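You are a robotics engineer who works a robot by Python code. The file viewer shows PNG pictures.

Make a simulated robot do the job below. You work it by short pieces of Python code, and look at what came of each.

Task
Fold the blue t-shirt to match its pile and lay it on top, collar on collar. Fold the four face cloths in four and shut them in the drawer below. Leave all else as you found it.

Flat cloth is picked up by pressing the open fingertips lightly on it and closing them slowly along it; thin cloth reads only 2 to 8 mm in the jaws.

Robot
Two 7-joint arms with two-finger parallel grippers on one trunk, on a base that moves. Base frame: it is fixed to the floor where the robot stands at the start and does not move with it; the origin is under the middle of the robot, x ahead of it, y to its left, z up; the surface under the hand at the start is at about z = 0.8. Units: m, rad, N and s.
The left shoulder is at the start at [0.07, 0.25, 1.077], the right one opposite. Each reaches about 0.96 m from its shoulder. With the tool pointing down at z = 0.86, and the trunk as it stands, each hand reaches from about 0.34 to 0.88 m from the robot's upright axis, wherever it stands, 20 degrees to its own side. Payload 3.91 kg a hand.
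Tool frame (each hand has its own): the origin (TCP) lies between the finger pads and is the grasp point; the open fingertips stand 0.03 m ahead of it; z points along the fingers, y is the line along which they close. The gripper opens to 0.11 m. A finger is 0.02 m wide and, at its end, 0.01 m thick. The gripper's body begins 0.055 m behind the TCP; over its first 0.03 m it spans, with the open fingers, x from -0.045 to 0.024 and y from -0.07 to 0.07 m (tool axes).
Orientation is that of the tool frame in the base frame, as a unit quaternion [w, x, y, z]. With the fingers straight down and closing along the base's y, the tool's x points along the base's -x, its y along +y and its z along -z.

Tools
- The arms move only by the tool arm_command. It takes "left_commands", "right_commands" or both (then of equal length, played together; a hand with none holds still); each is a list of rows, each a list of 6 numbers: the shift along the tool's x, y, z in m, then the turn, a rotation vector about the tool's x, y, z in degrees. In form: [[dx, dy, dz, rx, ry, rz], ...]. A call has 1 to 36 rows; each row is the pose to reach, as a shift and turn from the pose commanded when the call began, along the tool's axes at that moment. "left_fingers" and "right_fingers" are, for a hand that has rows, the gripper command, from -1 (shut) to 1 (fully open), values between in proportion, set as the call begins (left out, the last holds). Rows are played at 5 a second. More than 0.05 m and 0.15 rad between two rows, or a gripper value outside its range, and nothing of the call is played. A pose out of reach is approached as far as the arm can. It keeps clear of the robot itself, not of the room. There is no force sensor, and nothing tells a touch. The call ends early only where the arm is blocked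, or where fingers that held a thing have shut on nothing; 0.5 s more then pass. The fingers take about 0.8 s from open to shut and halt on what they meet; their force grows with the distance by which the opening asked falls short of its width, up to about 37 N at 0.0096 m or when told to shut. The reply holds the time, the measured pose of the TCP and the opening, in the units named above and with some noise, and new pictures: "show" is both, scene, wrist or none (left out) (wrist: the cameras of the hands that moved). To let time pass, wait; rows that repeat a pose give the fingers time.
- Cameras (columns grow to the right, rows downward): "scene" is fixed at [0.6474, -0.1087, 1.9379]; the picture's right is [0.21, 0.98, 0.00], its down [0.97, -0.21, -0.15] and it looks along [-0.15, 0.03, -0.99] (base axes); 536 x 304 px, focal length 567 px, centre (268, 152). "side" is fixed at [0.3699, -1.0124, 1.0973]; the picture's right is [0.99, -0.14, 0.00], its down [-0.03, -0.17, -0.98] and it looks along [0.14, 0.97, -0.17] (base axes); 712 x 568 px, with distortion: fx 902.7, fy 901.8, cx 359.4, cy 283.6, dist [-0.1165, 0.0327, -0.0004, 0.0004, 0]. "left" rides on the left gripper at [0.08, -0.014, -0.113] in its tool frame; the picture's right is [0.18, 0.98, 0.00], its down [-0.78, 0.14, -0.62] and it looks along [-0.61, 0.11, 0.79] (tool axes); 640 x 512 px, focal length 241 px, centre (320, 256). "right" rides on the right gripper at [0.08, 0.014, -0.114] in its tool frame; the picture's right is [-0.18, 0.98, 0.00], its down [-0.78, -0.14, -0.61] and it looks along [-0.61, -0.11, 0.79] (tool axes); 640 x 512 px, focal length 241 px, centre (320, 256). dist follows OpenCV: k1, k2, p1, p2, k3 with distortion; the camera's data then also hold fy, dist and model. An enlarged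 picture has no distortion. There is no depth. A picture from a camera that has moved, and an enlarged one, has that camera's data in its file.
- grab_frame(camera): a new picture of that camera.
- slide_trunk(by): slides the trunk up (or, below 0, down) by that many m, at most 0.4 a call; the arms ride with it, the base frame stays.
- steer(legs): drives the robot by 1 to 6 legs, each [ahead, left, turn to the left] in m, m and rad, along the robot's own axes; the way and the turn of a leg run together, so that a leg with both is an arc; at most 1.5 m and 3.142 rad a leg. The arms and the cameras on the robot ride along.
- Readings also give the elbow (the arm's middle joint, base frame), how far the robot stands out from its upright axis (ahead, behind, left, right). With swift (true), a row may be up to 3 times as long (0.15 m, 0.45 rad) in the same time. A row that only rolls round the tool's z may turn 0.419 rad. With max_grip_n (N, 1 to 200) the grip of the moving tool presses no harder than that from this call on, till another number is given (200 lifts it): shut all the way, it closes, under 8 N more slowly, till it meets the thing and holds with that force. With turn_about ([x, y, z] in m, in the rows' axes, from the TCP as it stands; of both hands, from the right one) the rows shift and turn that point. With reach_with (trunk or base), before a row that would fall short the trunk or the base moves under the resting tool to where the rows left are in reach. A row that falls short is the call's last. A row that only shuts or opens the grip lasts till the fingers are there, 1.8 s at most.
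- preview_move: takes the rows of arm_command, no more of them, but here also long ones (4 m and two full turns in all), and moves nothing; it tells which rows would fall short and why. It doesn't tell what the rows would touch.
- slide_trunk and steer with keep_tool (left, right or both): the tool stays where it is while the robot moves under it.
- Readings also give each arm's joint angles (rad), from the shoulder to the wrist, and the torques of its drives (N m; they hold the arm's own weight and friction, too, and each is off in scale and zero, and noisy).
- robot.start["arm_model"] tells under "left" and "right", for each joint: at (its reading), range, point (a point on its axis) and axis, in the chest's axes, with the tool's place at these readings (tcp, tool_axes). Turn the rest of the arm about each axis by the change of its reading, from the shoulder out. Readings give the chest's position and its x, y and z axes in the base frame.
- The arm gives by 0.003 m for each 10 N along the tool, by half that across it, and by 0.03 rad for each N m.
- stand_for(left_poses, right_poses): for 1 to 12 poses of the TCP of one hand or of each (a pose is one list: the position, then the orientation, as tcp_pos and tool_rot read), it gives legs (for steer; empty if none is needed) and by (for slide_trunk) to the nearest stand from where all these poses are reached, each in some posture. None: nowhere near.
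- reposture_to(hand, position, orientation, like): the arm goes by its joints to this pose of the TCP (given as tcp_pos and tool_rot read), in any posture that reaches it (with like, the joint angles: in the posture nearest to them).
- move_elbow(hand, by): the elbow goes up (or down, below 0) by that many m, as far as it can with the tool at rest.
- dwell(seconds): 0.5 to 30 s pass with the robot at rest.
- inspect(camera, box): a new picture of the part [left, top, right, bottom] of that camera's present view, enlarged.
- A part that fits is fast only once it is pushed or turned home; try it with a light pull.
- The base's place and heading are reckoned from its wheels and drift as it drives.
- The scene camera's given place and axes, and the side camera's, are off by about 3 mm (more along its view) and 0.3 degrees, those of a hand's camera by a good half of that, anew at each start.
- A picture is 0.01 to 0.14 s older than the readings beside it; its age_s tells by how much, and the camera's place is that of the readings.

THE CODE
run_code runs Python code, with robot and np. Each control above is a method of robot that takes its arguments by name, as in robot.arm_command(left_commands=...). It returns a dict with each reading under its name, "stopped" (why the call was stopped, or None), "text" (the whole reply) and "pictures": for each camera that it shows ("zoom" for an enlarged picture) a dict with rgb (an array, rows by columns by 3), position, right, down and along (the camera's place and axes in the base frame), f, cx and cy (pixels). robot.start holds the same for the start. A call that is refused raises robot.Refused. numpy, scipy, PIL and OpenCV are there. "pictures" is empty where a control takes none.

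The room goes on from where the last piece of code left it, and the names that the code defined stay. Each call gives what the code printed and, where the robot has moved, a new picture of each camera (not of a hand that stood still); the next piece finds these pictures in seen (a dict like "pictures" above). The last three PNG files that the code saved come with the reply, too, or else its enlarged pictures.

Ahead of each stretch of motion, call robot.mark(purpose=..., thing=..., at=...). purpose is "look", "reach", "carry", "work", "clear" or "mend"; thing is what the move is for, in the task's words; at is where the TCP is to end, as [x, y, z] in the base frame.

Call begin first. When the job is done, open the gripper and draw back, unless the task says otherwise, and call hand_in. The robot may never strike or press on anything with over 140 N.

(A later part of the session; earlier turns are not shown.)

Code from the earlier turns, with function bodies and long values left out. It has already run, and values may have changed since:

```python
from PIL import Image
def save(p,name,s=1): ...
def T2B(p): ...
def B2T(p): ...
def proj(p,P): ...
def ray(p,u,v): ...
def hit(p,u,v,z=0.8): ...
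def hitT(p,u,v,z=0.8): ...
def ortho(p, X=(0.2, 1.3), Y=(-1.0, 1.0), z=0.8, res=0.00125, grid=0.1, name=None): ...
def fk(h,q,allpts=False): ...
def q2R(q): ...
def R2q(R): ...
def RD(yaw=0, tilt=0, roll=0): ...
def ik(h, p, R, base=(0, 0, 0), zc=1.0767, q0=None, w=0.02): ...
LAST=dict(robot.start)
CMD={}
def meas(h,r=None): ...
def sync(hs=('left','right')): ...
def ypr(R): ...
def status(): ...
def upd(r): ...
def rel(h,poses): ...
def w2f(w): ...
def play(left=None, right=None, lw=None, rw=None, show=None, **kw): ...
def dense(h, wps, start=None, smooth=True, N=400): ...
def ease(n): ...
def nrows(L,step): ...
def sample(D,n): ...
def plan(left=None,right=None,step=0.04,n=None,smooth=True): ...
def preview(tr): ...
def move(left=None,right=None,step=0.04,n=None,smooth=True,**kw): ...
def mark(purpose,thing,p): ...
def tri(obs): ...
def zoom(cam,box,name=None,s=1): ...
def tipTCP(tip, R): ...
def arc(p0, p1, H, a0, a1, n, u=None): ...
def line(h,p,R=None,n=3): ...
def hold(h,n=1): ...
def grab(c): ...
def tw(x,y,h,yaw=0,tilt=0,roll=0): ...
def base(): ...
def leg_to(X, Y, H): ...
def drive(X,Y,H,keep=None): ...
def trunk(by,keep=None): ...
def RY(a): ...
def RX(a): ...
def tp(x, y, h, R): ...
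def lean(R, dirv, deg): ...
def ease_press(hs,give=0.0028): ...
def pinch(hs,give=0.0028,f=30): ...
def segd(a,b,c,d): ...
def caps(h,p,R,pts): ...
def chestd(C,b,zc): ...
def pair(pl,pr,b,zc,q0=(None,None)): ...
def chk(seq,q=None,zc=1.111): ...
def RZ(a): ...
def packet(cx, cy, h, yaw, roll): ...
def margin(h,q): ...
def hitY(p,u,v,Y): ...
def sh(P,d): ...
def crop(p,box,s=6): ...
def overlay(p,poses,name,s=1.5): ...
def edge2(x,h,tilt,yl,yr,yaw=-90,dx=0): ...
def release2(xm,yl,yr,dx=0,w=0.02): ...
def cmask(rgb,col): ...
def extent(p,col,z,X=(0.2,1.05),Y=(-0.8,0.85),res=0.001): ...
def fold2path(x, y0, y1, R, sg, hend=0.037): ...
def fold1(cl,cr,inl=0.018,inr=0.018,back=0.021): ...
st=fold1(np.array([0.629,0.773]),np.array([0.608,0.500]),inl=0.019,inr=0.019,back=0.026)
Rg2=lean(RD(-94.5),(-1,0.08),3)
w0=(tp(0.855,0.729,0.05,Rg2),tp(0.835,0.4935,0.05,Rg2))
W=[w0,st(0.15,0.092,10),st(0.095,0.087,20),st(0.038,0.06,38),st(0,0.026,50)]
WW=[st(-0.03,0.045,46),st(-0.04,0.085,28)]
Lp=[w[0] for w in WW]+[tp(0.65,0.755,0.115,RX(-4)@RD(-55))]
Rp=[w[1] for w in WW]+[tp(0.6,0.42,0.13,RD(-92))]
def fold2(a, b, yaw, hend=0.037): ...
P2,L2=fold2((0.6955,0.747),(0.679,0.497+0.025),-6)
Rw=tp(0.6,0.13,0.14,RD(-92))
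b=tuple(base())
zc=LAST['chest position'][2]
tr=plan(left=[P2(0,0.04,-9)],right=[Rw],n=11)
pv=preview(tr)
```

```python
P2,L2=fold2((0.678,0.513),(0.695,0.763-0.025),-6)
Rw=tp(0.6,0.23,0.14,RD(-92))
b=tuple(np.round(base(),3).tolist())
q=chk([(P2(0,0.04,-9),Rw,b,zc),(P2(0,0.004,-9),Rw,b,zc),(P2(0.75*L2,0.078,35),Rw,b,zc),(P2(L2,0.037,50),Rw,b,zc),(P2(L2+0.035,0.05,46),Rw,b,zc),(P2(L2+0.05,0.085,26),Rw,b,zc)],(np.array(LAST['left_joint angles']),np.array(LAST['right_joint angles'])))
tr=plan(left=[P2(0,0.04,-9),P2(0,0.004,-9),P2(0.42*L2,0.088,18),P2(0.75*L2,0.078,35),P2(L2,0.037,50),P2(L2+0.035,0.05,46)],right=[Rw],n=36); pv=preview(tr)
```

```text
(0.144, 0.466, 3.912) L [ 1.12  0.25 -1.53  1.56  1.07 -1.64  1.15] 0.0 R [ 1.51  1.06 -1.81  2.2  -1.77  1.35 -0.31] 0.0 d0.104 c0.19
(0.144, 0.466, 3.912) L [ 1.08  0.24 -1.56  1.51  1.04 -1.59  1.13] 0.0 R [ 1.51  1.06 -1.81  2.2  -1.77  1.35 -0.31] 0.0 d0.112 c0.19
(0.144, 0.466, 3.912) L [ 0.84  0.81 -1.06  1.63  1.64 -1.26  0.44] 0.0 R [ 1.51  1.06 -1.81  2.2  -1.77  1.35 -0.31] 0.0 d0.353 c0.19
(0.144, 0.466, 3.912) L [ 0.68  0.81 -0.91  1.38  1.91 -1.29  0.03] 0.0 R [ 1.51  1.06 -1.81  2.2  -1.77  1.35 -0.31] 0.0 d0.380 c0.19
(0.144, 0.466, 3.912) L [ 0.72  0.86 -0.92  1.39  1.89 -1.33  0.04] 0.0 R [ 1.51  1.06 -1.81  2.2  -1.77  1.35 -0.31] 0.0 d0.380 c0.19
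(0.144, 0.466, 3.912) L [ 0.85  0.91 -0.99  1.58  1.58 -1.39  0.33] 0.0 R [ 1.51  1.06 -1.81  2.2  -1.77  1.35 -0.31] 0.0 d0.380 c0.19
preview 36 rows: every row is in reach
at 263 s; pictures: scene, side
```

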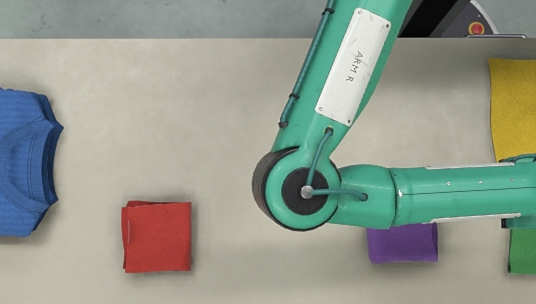

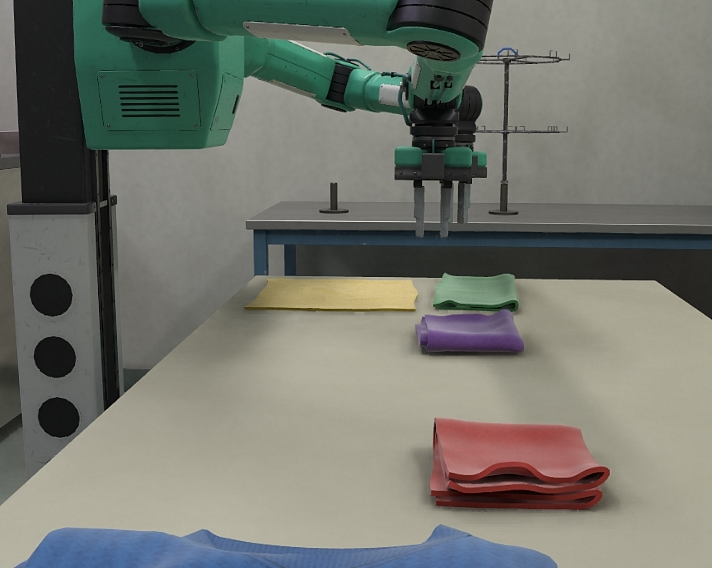

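```python
mark('reach','green face cloth',P2(0,0.004,-9)[0])
tr=plan(left=[tp(0.67,0.6,0.095,RD(-22)),P2(0,0.04,-9)],right=[Rw],n=12); pv=preview(tr)
if 'every row' in pv['text']:
    r=play(**tr,lw=0.04,rw=0.03,show='both'); status()
    pl=r['pictures']['left']
    ortho(pl,X=(0.55,0.83),Y=(0.42,0.84),z=0.81,res=0.0005,grid=0.02,name='ol.png')
    overlay(pl,[(P2(0,0.004,-9),0.04)],'ov.png')
```

```text
preview 12 rows: every row is in reach
left T [0.6771 0.5087 0.869 ] ypr [-6.1  0.1  9.2] dp [-0.4  0.3 -0.6] dr [ 0.2 -0.2 -0.1] w 0.04 q [ 1.16  0.26 -1.58  1.58  1.11 -1.61  1.18]
right T [0.6001 0.2313 0.9695] ypr [-92.    0.2   0. ] dp [ 0.1  1.3 -0.5] dr [-0.2 -0.   0. ] w 0.0304 q [ 1.52  1.06 -1.81  2.21 -1.78  1.36 -0.29]
clock 267.1 stopped None
at 267 s; pictures: scene, right, left, side, ol.png, ov.png
```

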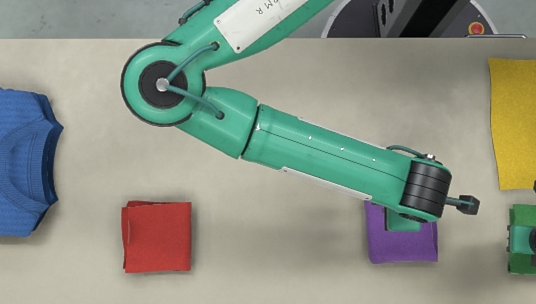

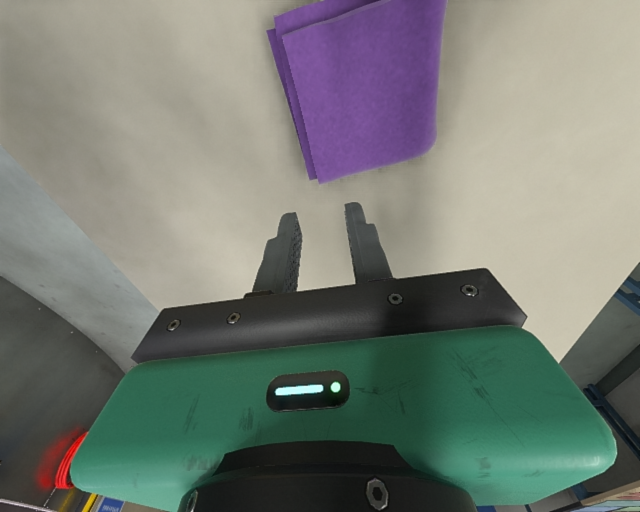

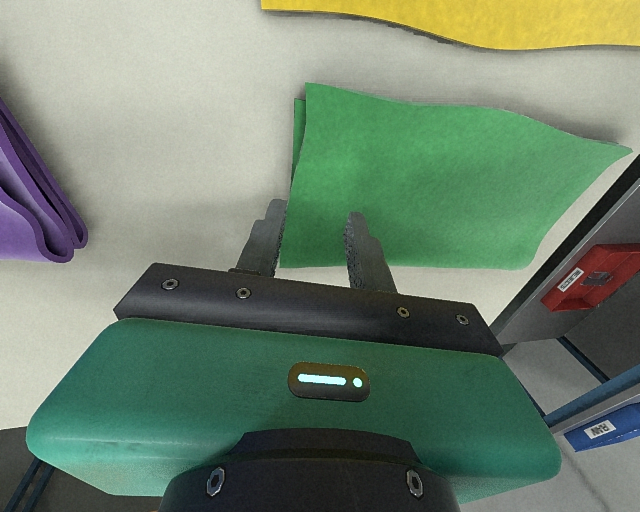

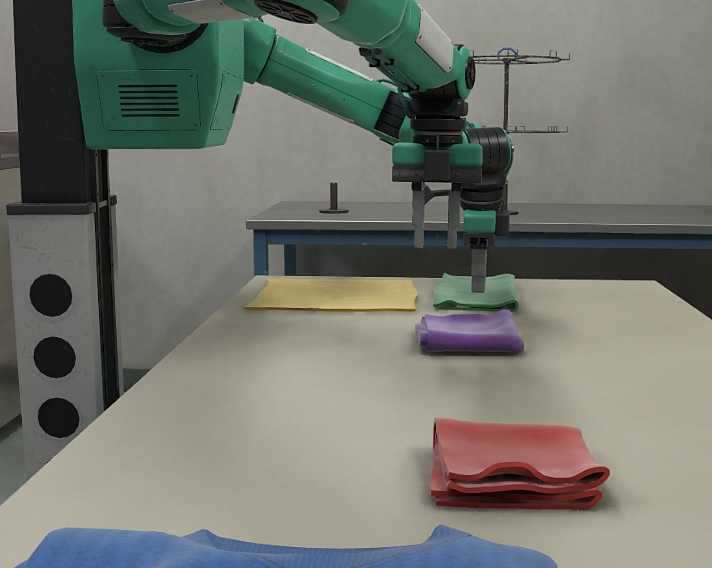

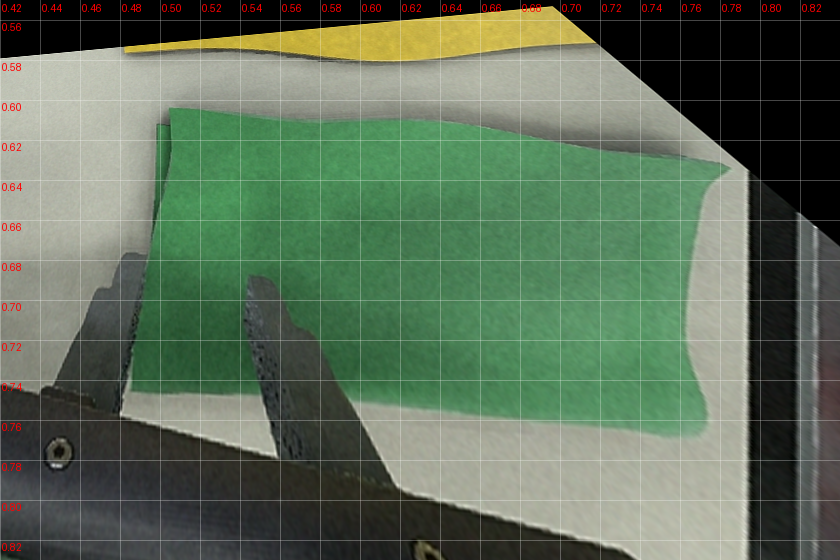

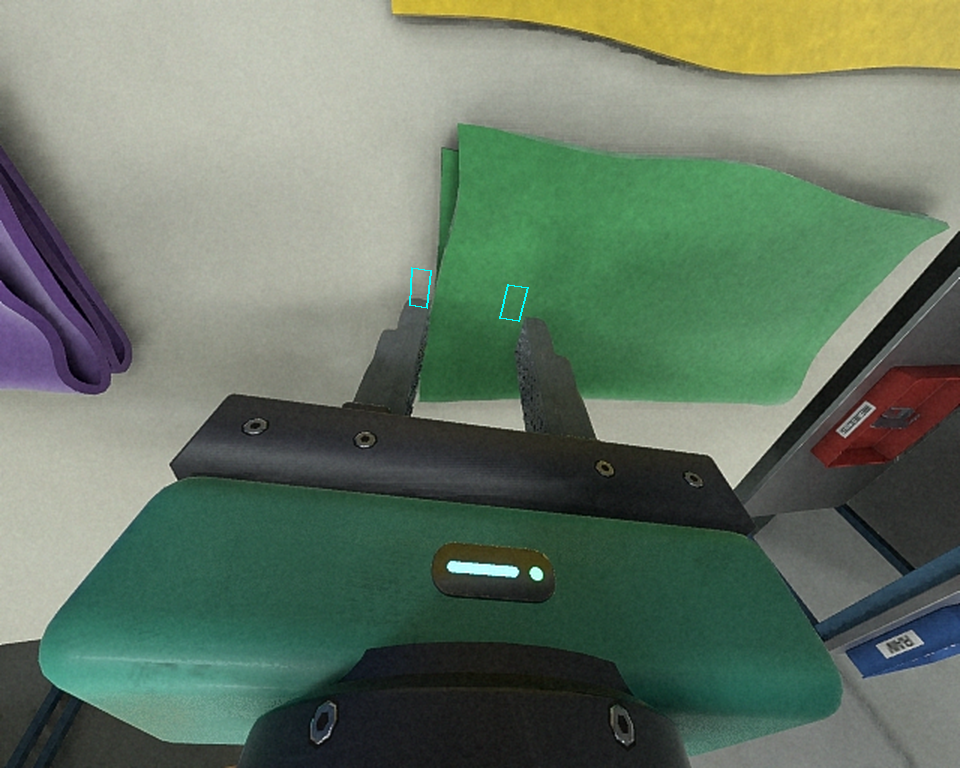

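```python
P2,L2=fold2((0.678,0.510),(0.695,0.763-0.025),-6)
sd0=zoom('side',(400,230,580,350))
r=play(left=line('left',*P2(0,0.003,-9),n=4)); status()
dz=meas('left')[0][2]-CMD['left'][0][2]; print('give',dz)
if dz>0.002:
    r=pinch(['left'],give=0.003,f=25); status()
    pl=grab('left'); ortho(pl,X=(0.55,0.83),Y=(0.42,0.84),z=0.812,res=0.0005,grid=0.02,name='ol.png')
    z=zoom('side',(400,230,580,350),'z.png')
```

```text
left T [0.6772 0.5066 0.8369] ypr [-6.2  0.1  9.1] dp [-0.4  1.3  4.3] dr [ 0.1 -0.1 -0.2] w 0.0394 q [ 1.12  0.24 -1.6   1.52  1.06 -1.57  1.16]
right T [0.5992 0.2317 0.9698] ypr [-92.    0.1   0.1] dp [-0.8  1.7 -0.2] dr [-0.1 -0.1  0. ] w 0.0304 q [ 1.52  1.06 -1.81  2.21 -1.78  1.36 -0.29]
clock 268.1 stopped None
give 0.00426934978214577
left T [0.6781 0.5062 0.8369] ypr [-5.7  0.4  9.5] dp [0.6 0.9 3. ] dr [ 0.4 -0.4  0.3] w 0.011 q [ 1.12  0.24 -1.6   1.52  1.06 -1.57  1.17]
right T [0.5998 0.2316 0.9693] ypr [-92.   -0.    0.2] dp [-0.2  1.6 -0.7] dr [ 0.  -0.2  0. ] w 0.0304 q [ 1.52  1.06 -1.81  2.21 -1.78  1.36 -0.29]
clock 270.1 stopped None
at 270 s; pictures: scene, left, side, ol.png, z.png
```

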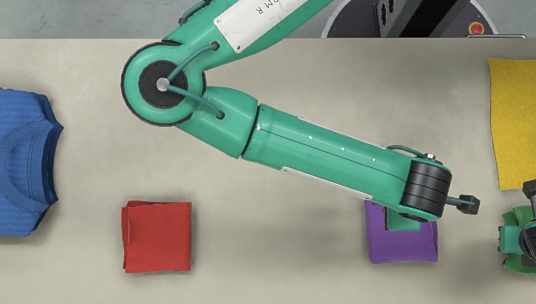

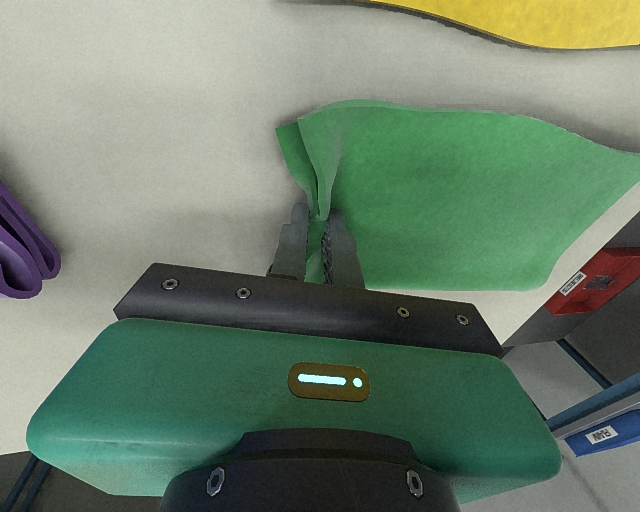

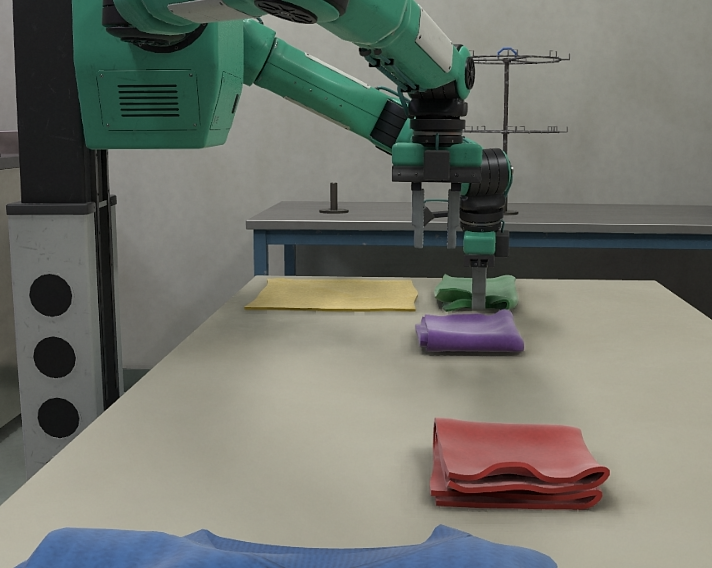

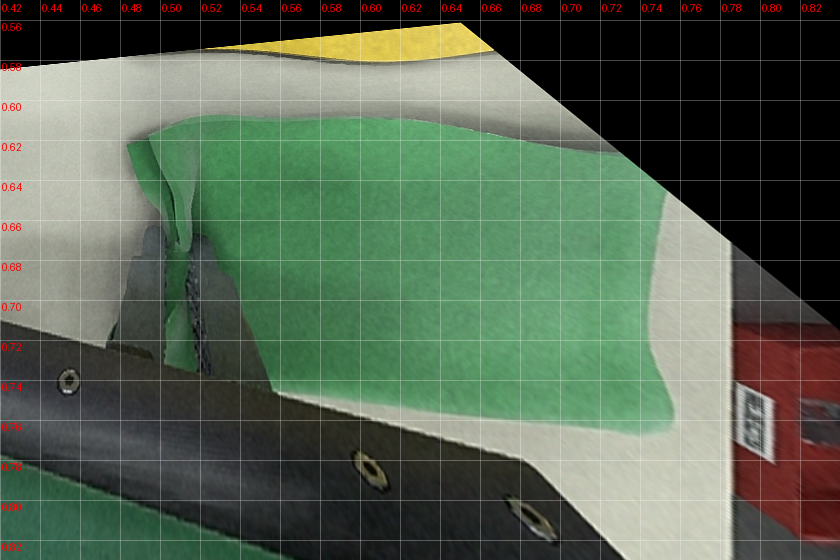

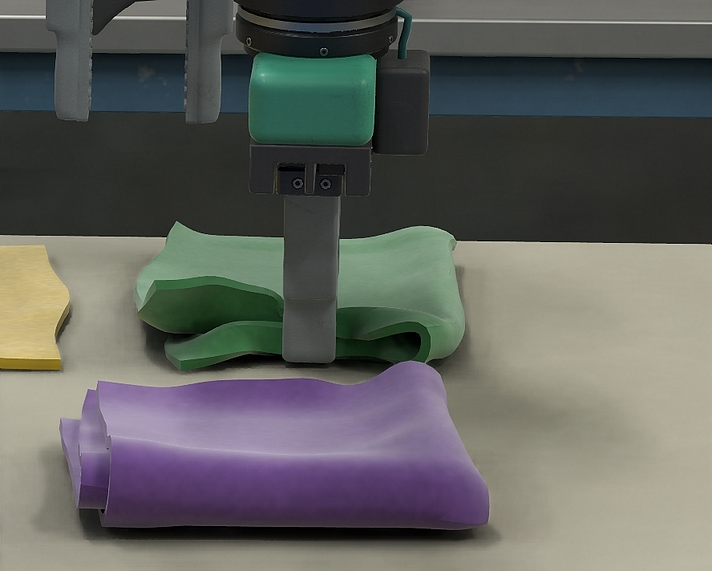

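```python
P2,L2=fold2((0.678,0.510),(0.6945,0.726),-6)
path=[P2(0.12*L2,0.05,1),P2(0.42*L2,0.088,18),P2(0.75*L2,0.078,35),P2(L2,0.037,50)]
mark('work','green face cloth',path[-1][0])
tr=plan(left=path,step=0.025); pv=preview(tr)
if 'every row' in pv['text']:
    r=play(**tr,show='both'); status()
    z=zoom('side',(400,230,580,350),'z.png')
    ortho(r['pictures']['left'],X=(0.55,0.83),Y=(0.55,0.85),z=0.812,res=0.0005,grid=0.02,name='ol.png')
```

```text
preview 15 rows: every row is in reach
left T [0.6969 0.7503 0.8567] ypr [ -6.    0.3 -50.1] dp [0.  1.5 0.4] dr [-0.1 -0.3 -0. ] w 0.0096 q [ 0.77  0.86 -1.07  1.42  2.   -1.19  0.02]
right T [0.5999 0.2329 0.9698] ypr [-92.    0.1   0.1] dp [-0.1  2.9 -0.2] dr [-0.1 -0.1  0. ] w 0.0304 q [ 1.52  1.06 -1.81  2.21 -1.78  1.36 -0.29]
clock 273.7 stopped None
at 274 s; pictures: scene, left, side, z.png, ol.png
```

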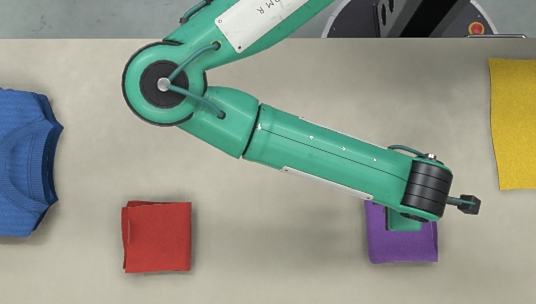

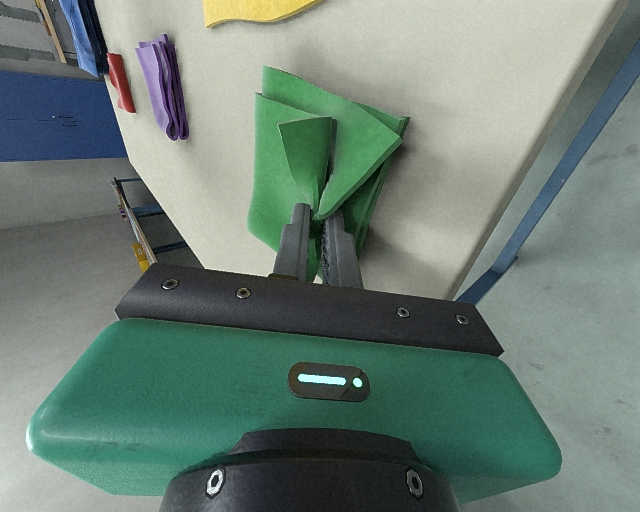

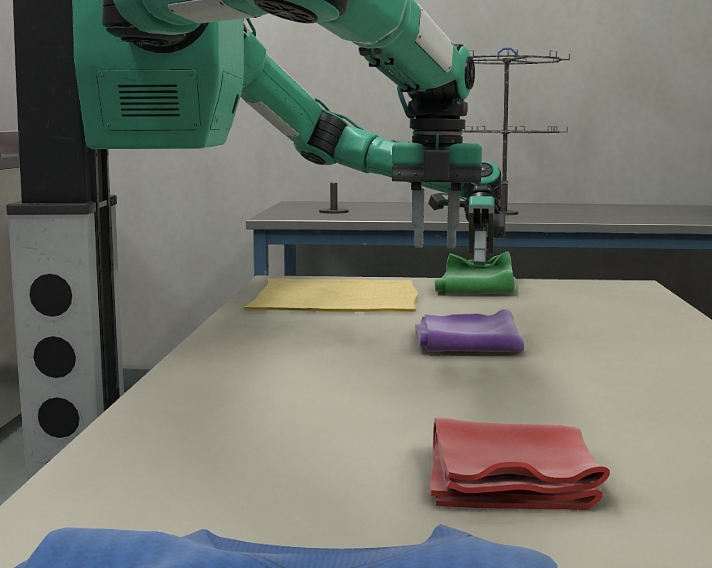

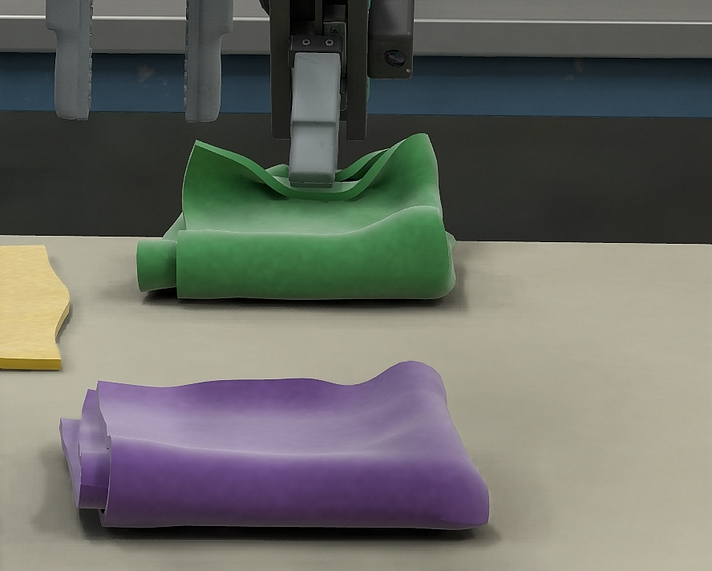

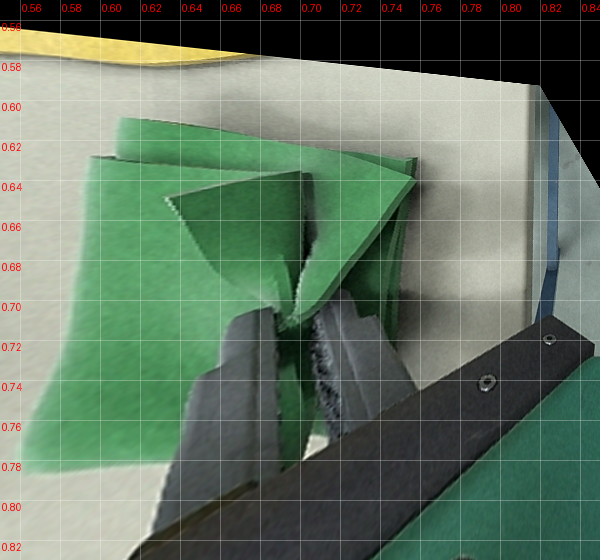

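```python
mark('clear','green face cloth',[0.64,0.79,0.945])
play(left=hold('left',3),lw=0.03)
tr=plan(left=[P2(L2+0.035,0.05,46),P2(L2+0.06,0.085,26),tp(0.655,0.79,0.118,RX(-4)@RD(-35))],right=[tp(0.585,0.4,0.12,RD(-90))],step=0.03); pv=preview(tr)
if 'every row' in pv['text']:
    r=play(**tr,show='both'); status()
    z=zoom('side',(400,230,580,350),'z.png')
    pl=r['pictures']['left']
    ortho(pl,X=(0.45,0.83),Y=(0.5,0.85),z=0.82,res=0.0005,grid=0.02,name='ol.png')
```

```text
preview 14 rows: every row is in reach
left T [0.655  0.793  0.9478] ypr [-35.    2.6  -3.3] dp [-0.   0.9 -0.1] dr [-0.1 -0.2 -0. ] w 0.0304 q [ 1.09  1.   -1.29  1.9   1.33 -1.48  0.19]
right T [0.5844 0.4017 0.9501] ypr [-90.1  -0.1   0.2] dp [-0.6  1.7  0.1] dr [ 0.1 -0.2 -0.1] w 0.0304 q [ 1.45  0.6  -1.79  2.12 -1.82  1.38  0.06]
clock 279.2 stopped None
at 279 s; pictures: scene, right, left, side, z.png, ol.png
```

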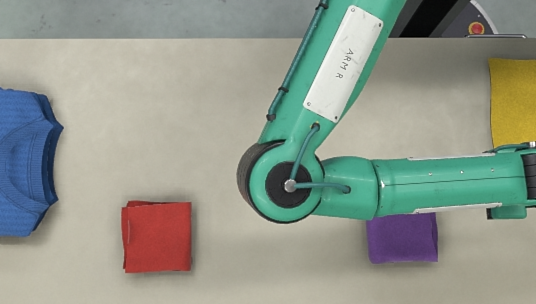

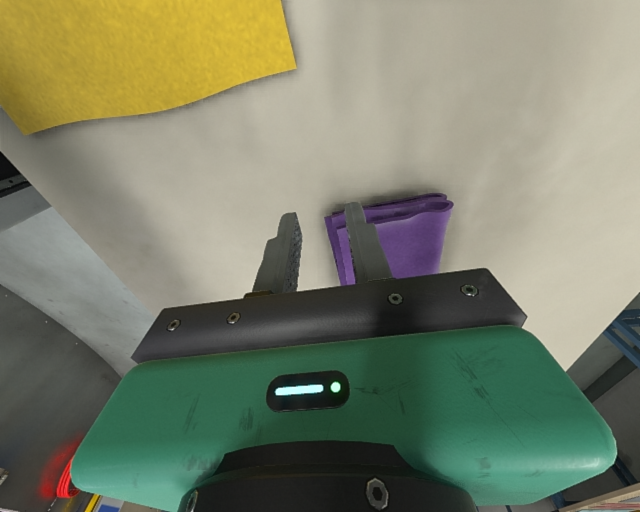

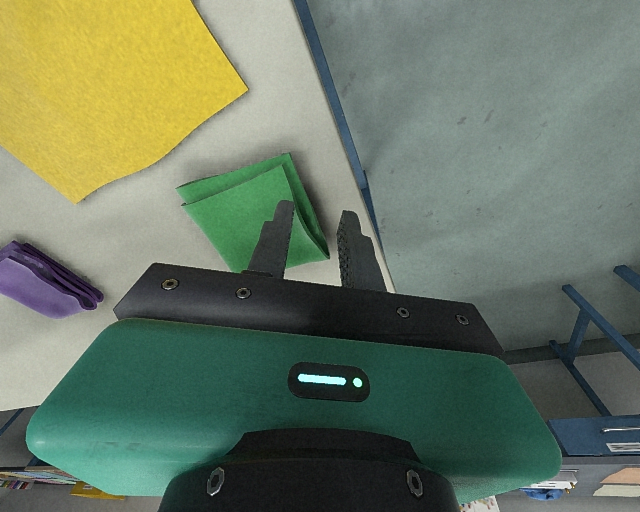

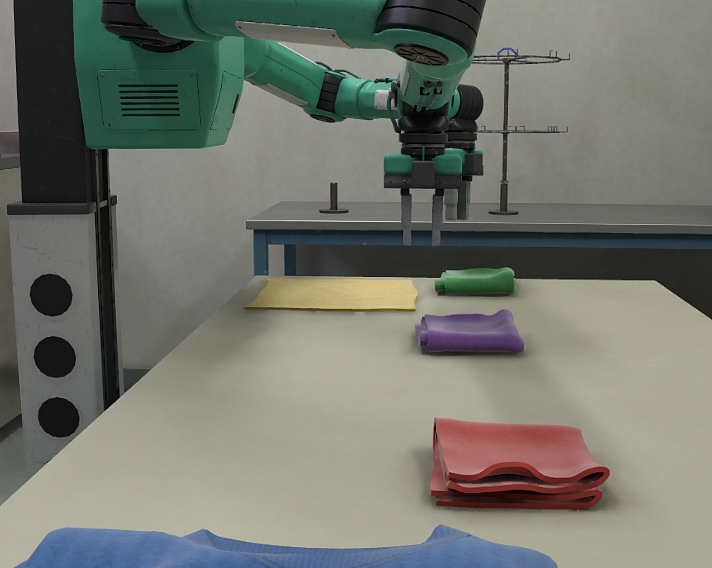

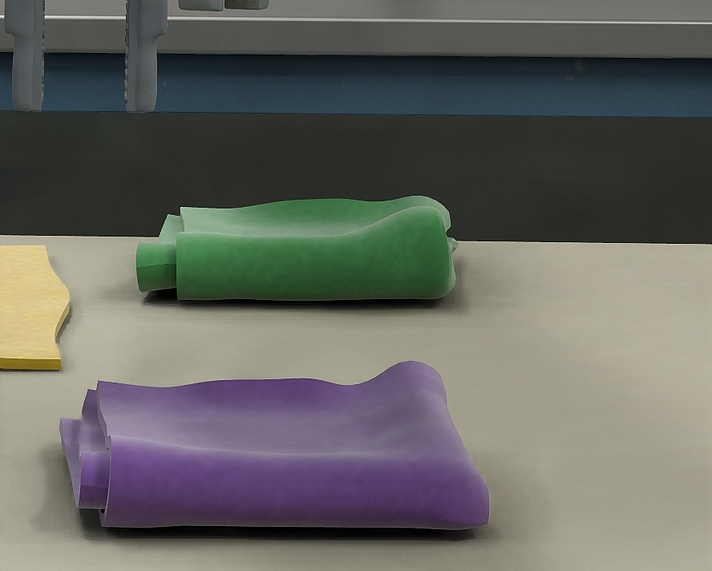

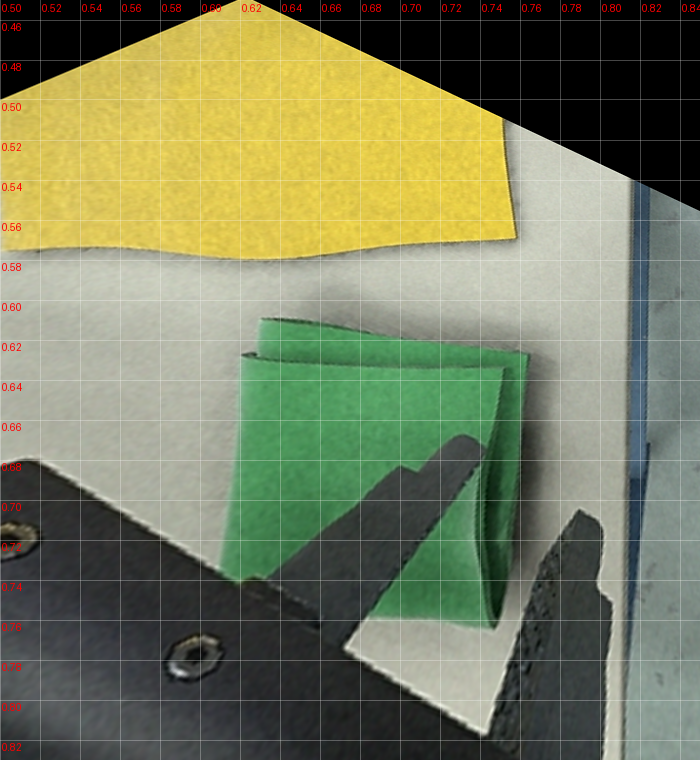

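```python
Ry_=lean(RD(-89),(1,0),5)
mark('reach','yellow face cloth',tp(0.557,0.738,0.004,Ry_)[0])
tr=plan(left=[tp(0.557,0.738,0.045,Ry_)],right=[tp(0.565,0.503,0.045,Ry_)],n=10); pv=preview(tr)
b=(-0.16,0.5,3); zc=LAST['chest position'][2]
qq=(np.array(LAST['left_joint angles']),np.array(LAST['right_joint angles']))
st_=fold1(np.array([0.303,0.75]),np.array([0.315,0.48]),0.019,0.019,0.031)
chk([(tp(0.557,0.738,0.004,Ry_),tp(0.565,0.503,0.004,Ry_),b,zc),(*st_(0.095,0.087,20),b,zc),(*st_(0,0.026,50),b,zc),(*st_(-0.03,0.045,46),b,zc)],qq)
if 'every row' in pv['text']:
    r=play(**tr,lw=0.03,rw=0.03); 
    r=drive(*b,keep='both'); status()
    pr=grab('right'); pl=grab('left')
    ortho(pr,X=(0.24,0.64),Y=(0.42,0.62),z=0.8055,res=0.0004,grid=0.02,name='or.png')
    ortho(pl,X=(0.24,0.64),Y=(0.64,0.84),z=0.8055,res=0.0004,grid=0.02,name='ol.png')
```

```text
preview 10 rows: every row is in reach
span 0.2322665351093249 yaw -87.4551956201869
(-0.16, 0.5, 3) L [ 1.17  0.31 -1.42  0.81  1.31 -1.41 -1.11] 0.0 R [ 1.25 -0.01 -1.65  0.59 -1.63  1.34 -0.93] 0.0 d0.081 c0.21
(-0.16, 0.5, 3) L [ 1.04  0.78 -1.33  1.86  0.87 -1.37 -0.49] 0.0 R [ 1.26  0.38 -1.63  1.71 -2.22  1.38 -0.15] 0.0 d0.078 c0.23
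(-0.16, 0.5, 3) L [ 0.65  0.9  -1.46  2.15 -0.14 -1.23 -0.03] 0.0 R [ 1.42  0.15 -2.33  1.98 -2.83  1.49  0.77] 0.0 d0.078 c0.12
(-0.16, 0.5, 3) L [ 0.66  0.93 -1.45  2.26 -0.05 -1.31 -0.06] 0.0 R [ 1.45  0.16 -2.29  2.07 -2.75  1.52  0.76] 0.0 d0.078 c0.08
base [-0.1526  0.5031  2.7091] None
left T [0.572  0.7374 0.8743] ypr [-89.2  -0.3  -4.9] dp [0. 0. 0.] dr [0. 0. 0.] w 0.0304 q [ 1.23  0.38 -1.43  0.94  1.34 -1.47 -1.04]
right T [0.5798 0.5026 0.874 ] ypr [-88.9  -0.1  -4.8] dp [0. 0. 0.] dr [0. 0. 0.] w 0.0304 q [ 1.33  0.06 -1.69  0.76 -1.59  1.37 -0.84]
clock 288.7 stopped None
at 289 s; pictures: scene, right, left, side, or.png, ol.png
```

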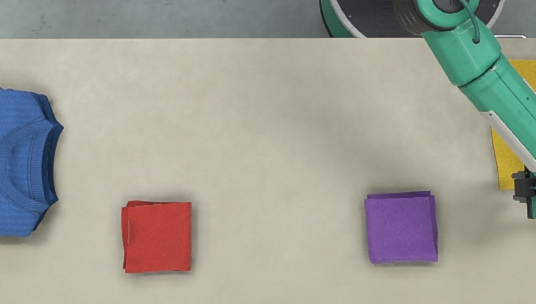

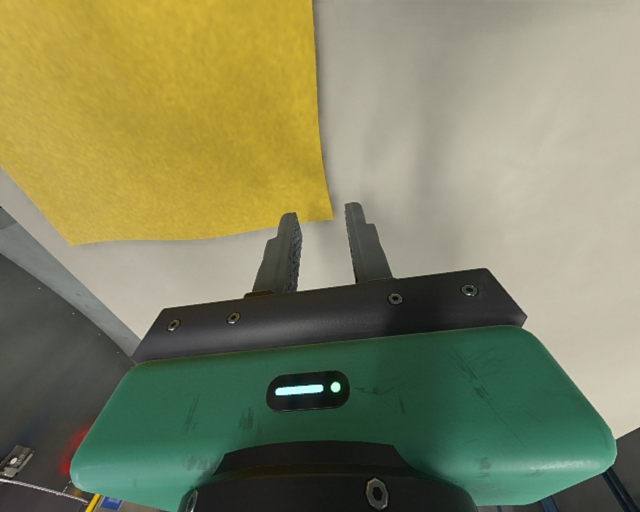

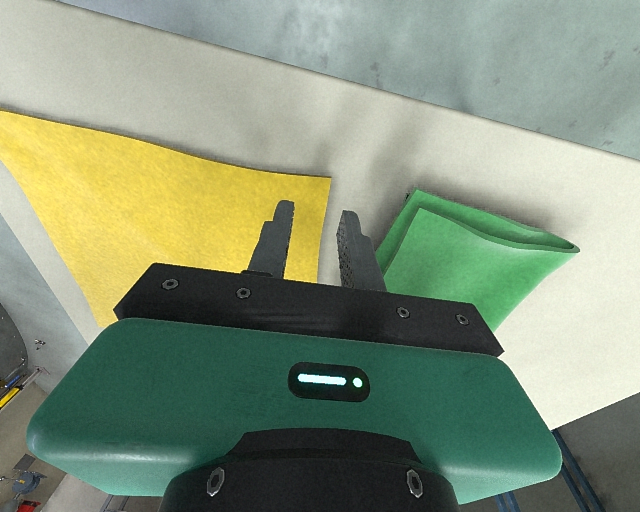

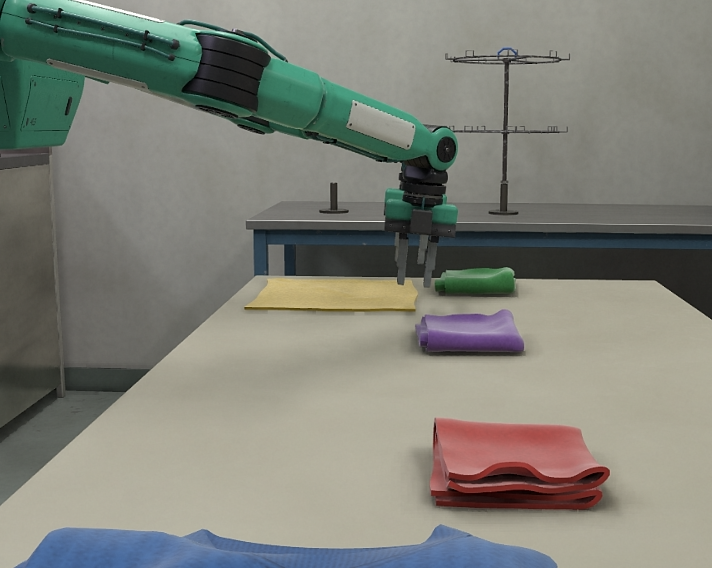

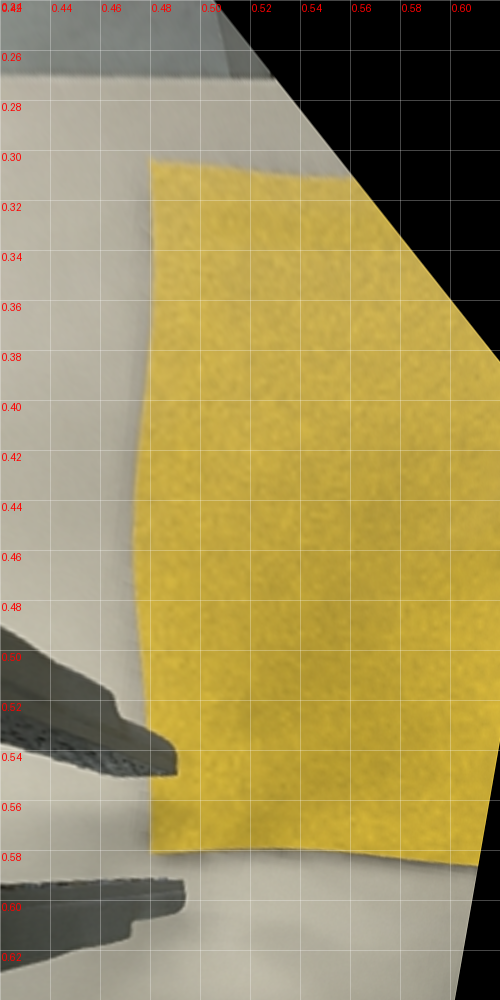

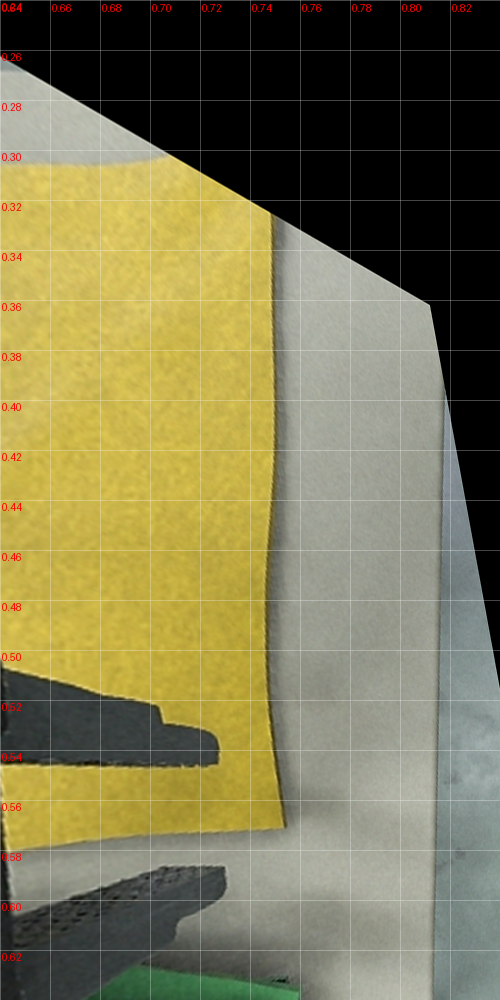

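```python
Ry_=lean(RD(-88.5),(1,0),5)
sd0=zoom('side',(230,250,470,330))
r=play(left=line('left',*tp(0.559,0.7345,0.004,Ry_),n=5),right=line('right',*tp(0.5675,0.4965,0.004,Ry_),n=5)); status()
dz=[meas(h)[0][2]-CMD[h][0][2] for h in ('left','right')]; print('give',dz)
pr=grab('right'); pl=grab('left')
Image.fromarray(np.hstack([crop(pr,(250,160,400,280),4)['rgb'],crop(pl,(250,160,400,280),4)['rgb']])).save('c.png')
```

```text
left T [0.5618 0.7341 0.8377] ypr [-88.6  -0.1  -4.7] dp [ 0.1 -0.4  3.8] dr [ 0.  -0.3 -0.1] w 0.0296 q [ 1.18  0.37 -1.43  0.93  1.31 -1.42 -1.03]
right T [0.5704 0.4969 0.8365] ypr [-88.5  -0.1  -4.7] dp [0.2 0.4 2.6] dr [ 0.  -0.3  0. ] w 0.0302 q [ 1.28  0.06 -1.7   0.74 -1.61  1.31 -0.85]
clock 290.5 stopped None
give [np.float64(0.003814159057247579), np.float64(0.0026141590572476003)]
at 291 s; pictures: scene, right, left, side, c.png
```

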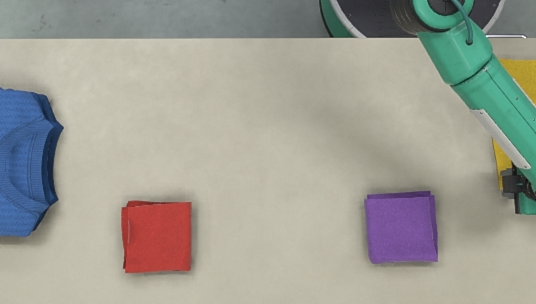

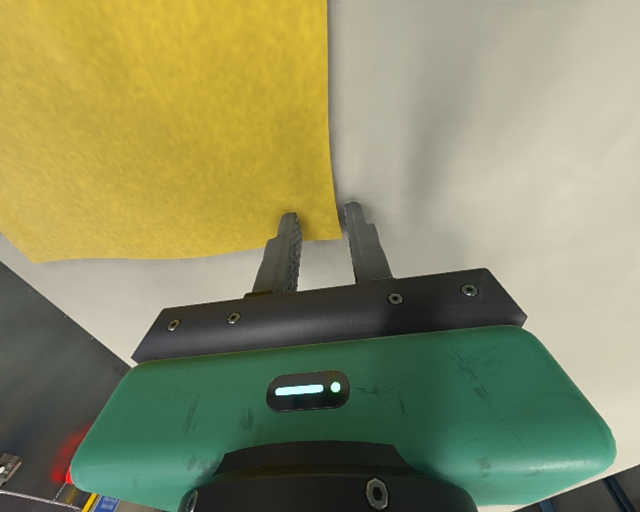

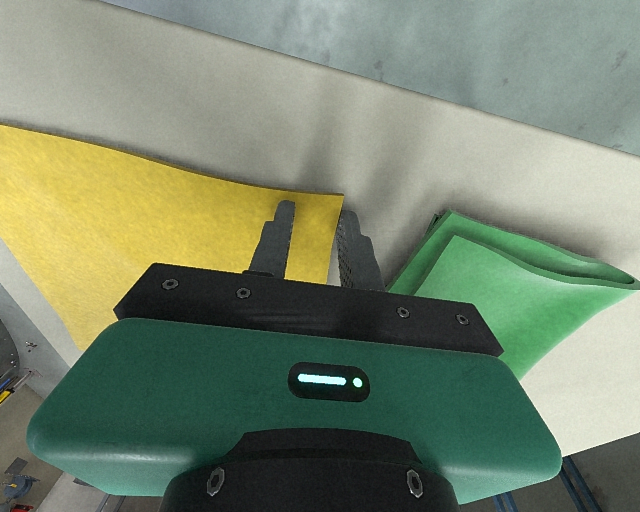

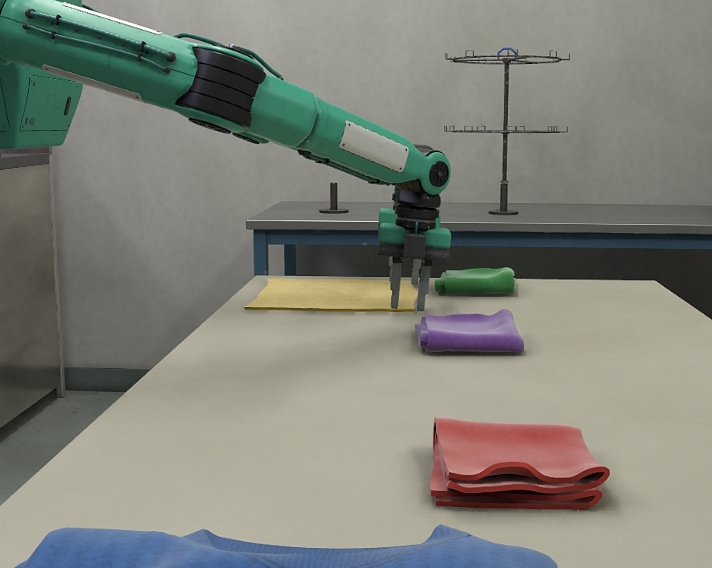

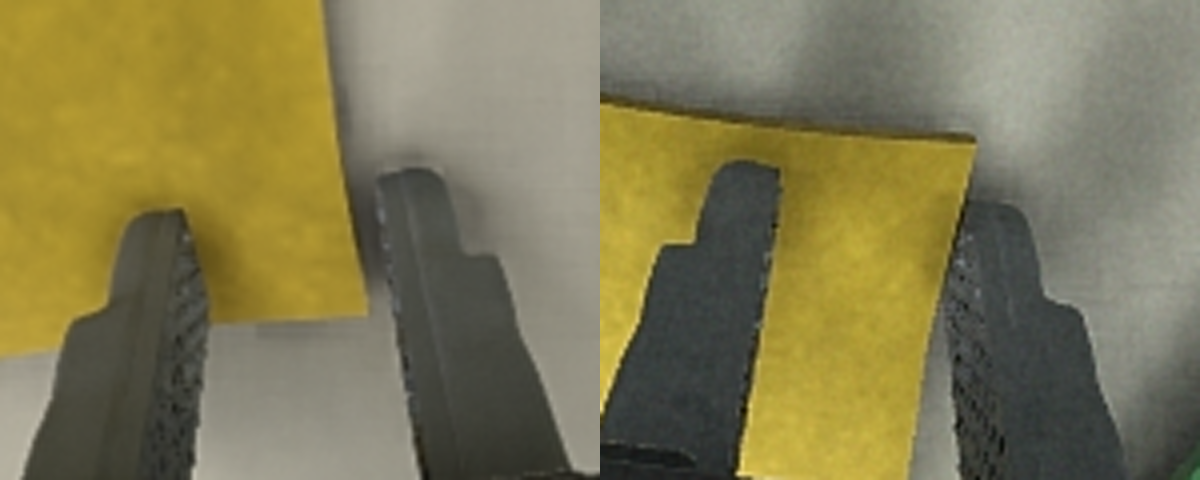

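```python
r=pinch(['left','right'],give=0.003,f=25); status()
pr=grab('right'); sd1=zoom('side',(230,250,470,330))
Image.fromarray(np.vstack([sd0['rgb'][180:420],sd1['rgb'][180:420]])).save('z.png')
ortho(pr,X=(0.24,0.64),Y=(0.42,0.62),z=0.8065,res=0.0004,grid=0.02,name='or.png')
```

```text
left T [0.5618 0.7341 0.8369] ypr [-88.5   0.1  -4.9] dp [ 0.1 -0.4  2.2] dr [-0.3 -0.1  0. ] w 0.0043 q [ 1.17  0.36 -1.42  0.92  1.31 -1.42 -1.04]
right T [0.5696 0.4971 0.837 ] ypr [-88.4  -0.3  -4.9] dp [-0.5  0.6  3.5] dr [ 0.2 -0.1  0.1] w 0.0035 q [ 1.28  0.06 -1.7   0.74 -1.6   1.32 -0.86]
clock 294.2 stopped None
at 294 s; pictures: scene, right, left, side, z.png, or.png
```

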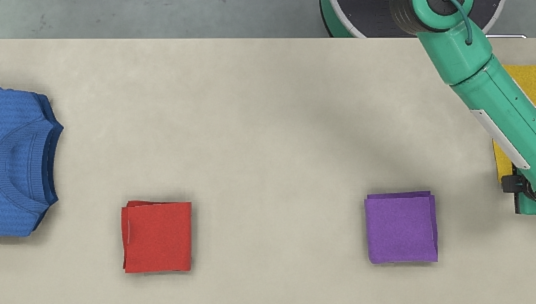

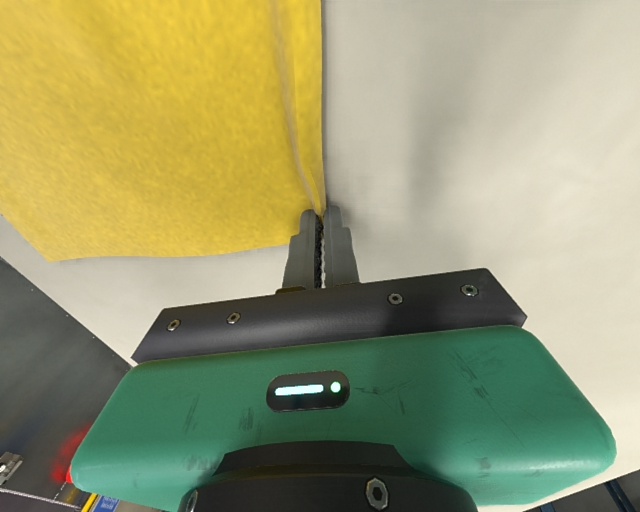

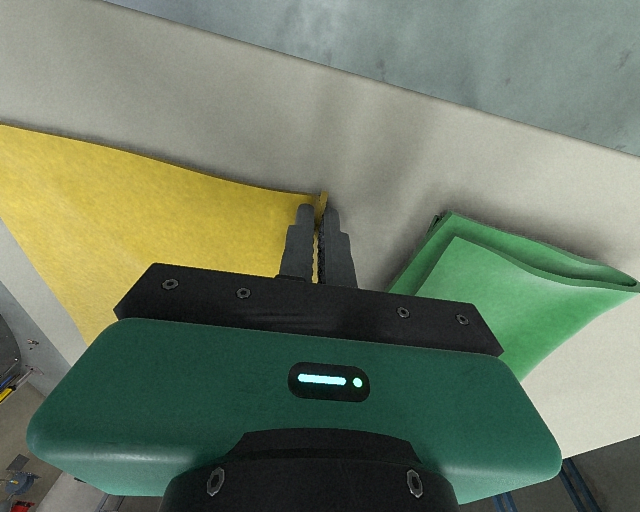

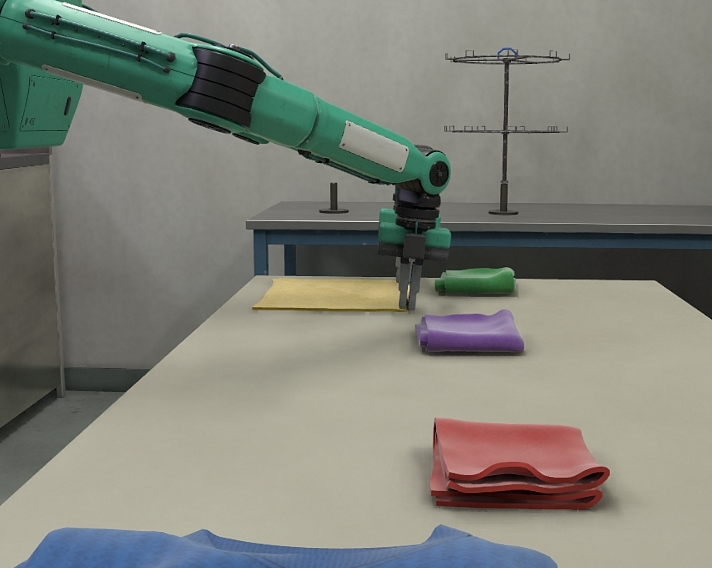

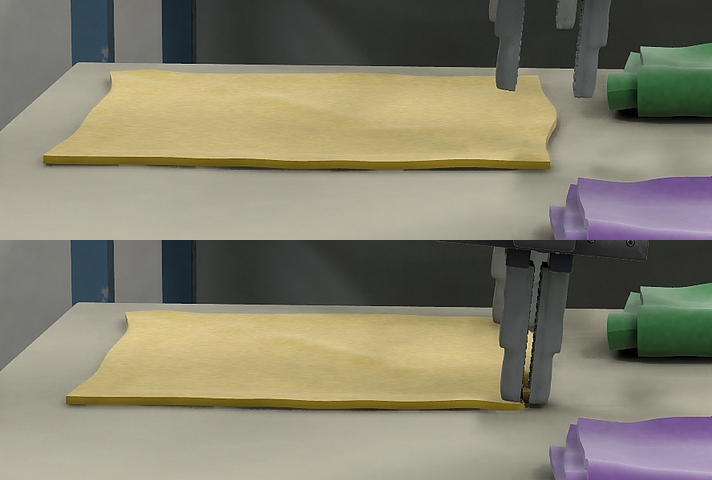

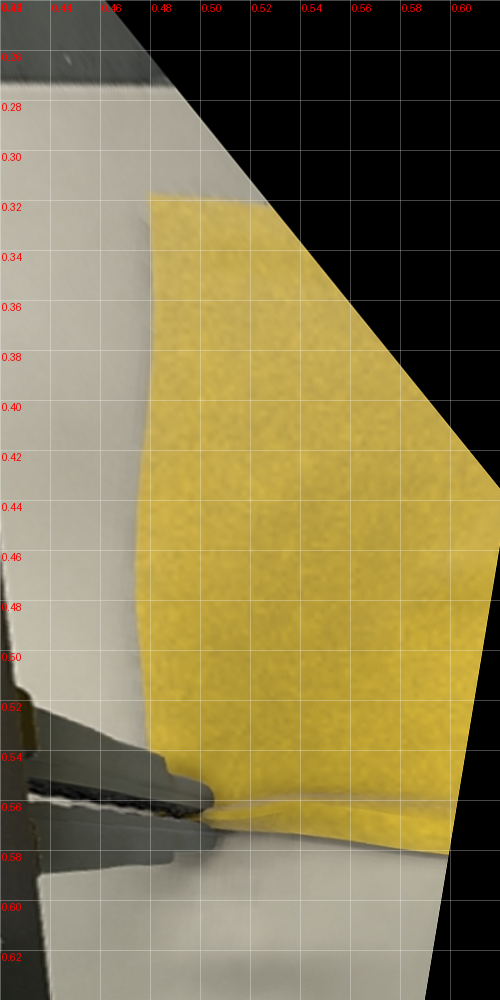

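```python
st=fold1(np.array([0.305,0.749]),np.array([0.3165,0.479]),inl=0.0165,inr=0.0165,back=0.034)
Rg2=lean(RD(-88.3),(-1,0),3)
w0=(tp(0.535,0.734,0.05,Rg2),tp(0.544,0.497,0.05,Rg2))
W=[w0,st(0.145,0.09,10),st(0.092,0.086,20),st(0.037,0.06,38),st(0,0.026,50)]
mark('work','yellow face cloth',W[-1][0][0])
tr=plan(left=[w[0] for w in W],right=[w[1] for w in W],step=0.025); pv=preview(tr)
if 'every row' in pv['text']:
    r=play(**tr,show='both'); status()
    z=zoom('side',(200,230,380,350),'z.png')
```

```text
span 0.23724479643464 yaw -87.5610983205035
preview 16 rows: every row is in reach
left T [0.3164 0.7328 0.8451] ypr [-87.6  -0.   50.1] dp [-0.3 -0.2 -0.2] dr [ 0.  -0.1 -0.1] w 0.0041 q [ 0.77  0.92 -1.62  2.18 -0.15 -1.26  0.07]
right T [0.3265 0.4964 0.8448] ypr [-87.8  -0.1  50.1] dp [-0.3  0.5 -0.5] dr [ 0.1 -0.1 -0.2] w 0.0032 q [ 1.4   0.17 -2.31  2.   -2.86  1.53  0.76]
clock 297.8 stopped None
at 298 s; pictures: scene, right, left, side, z.png
```

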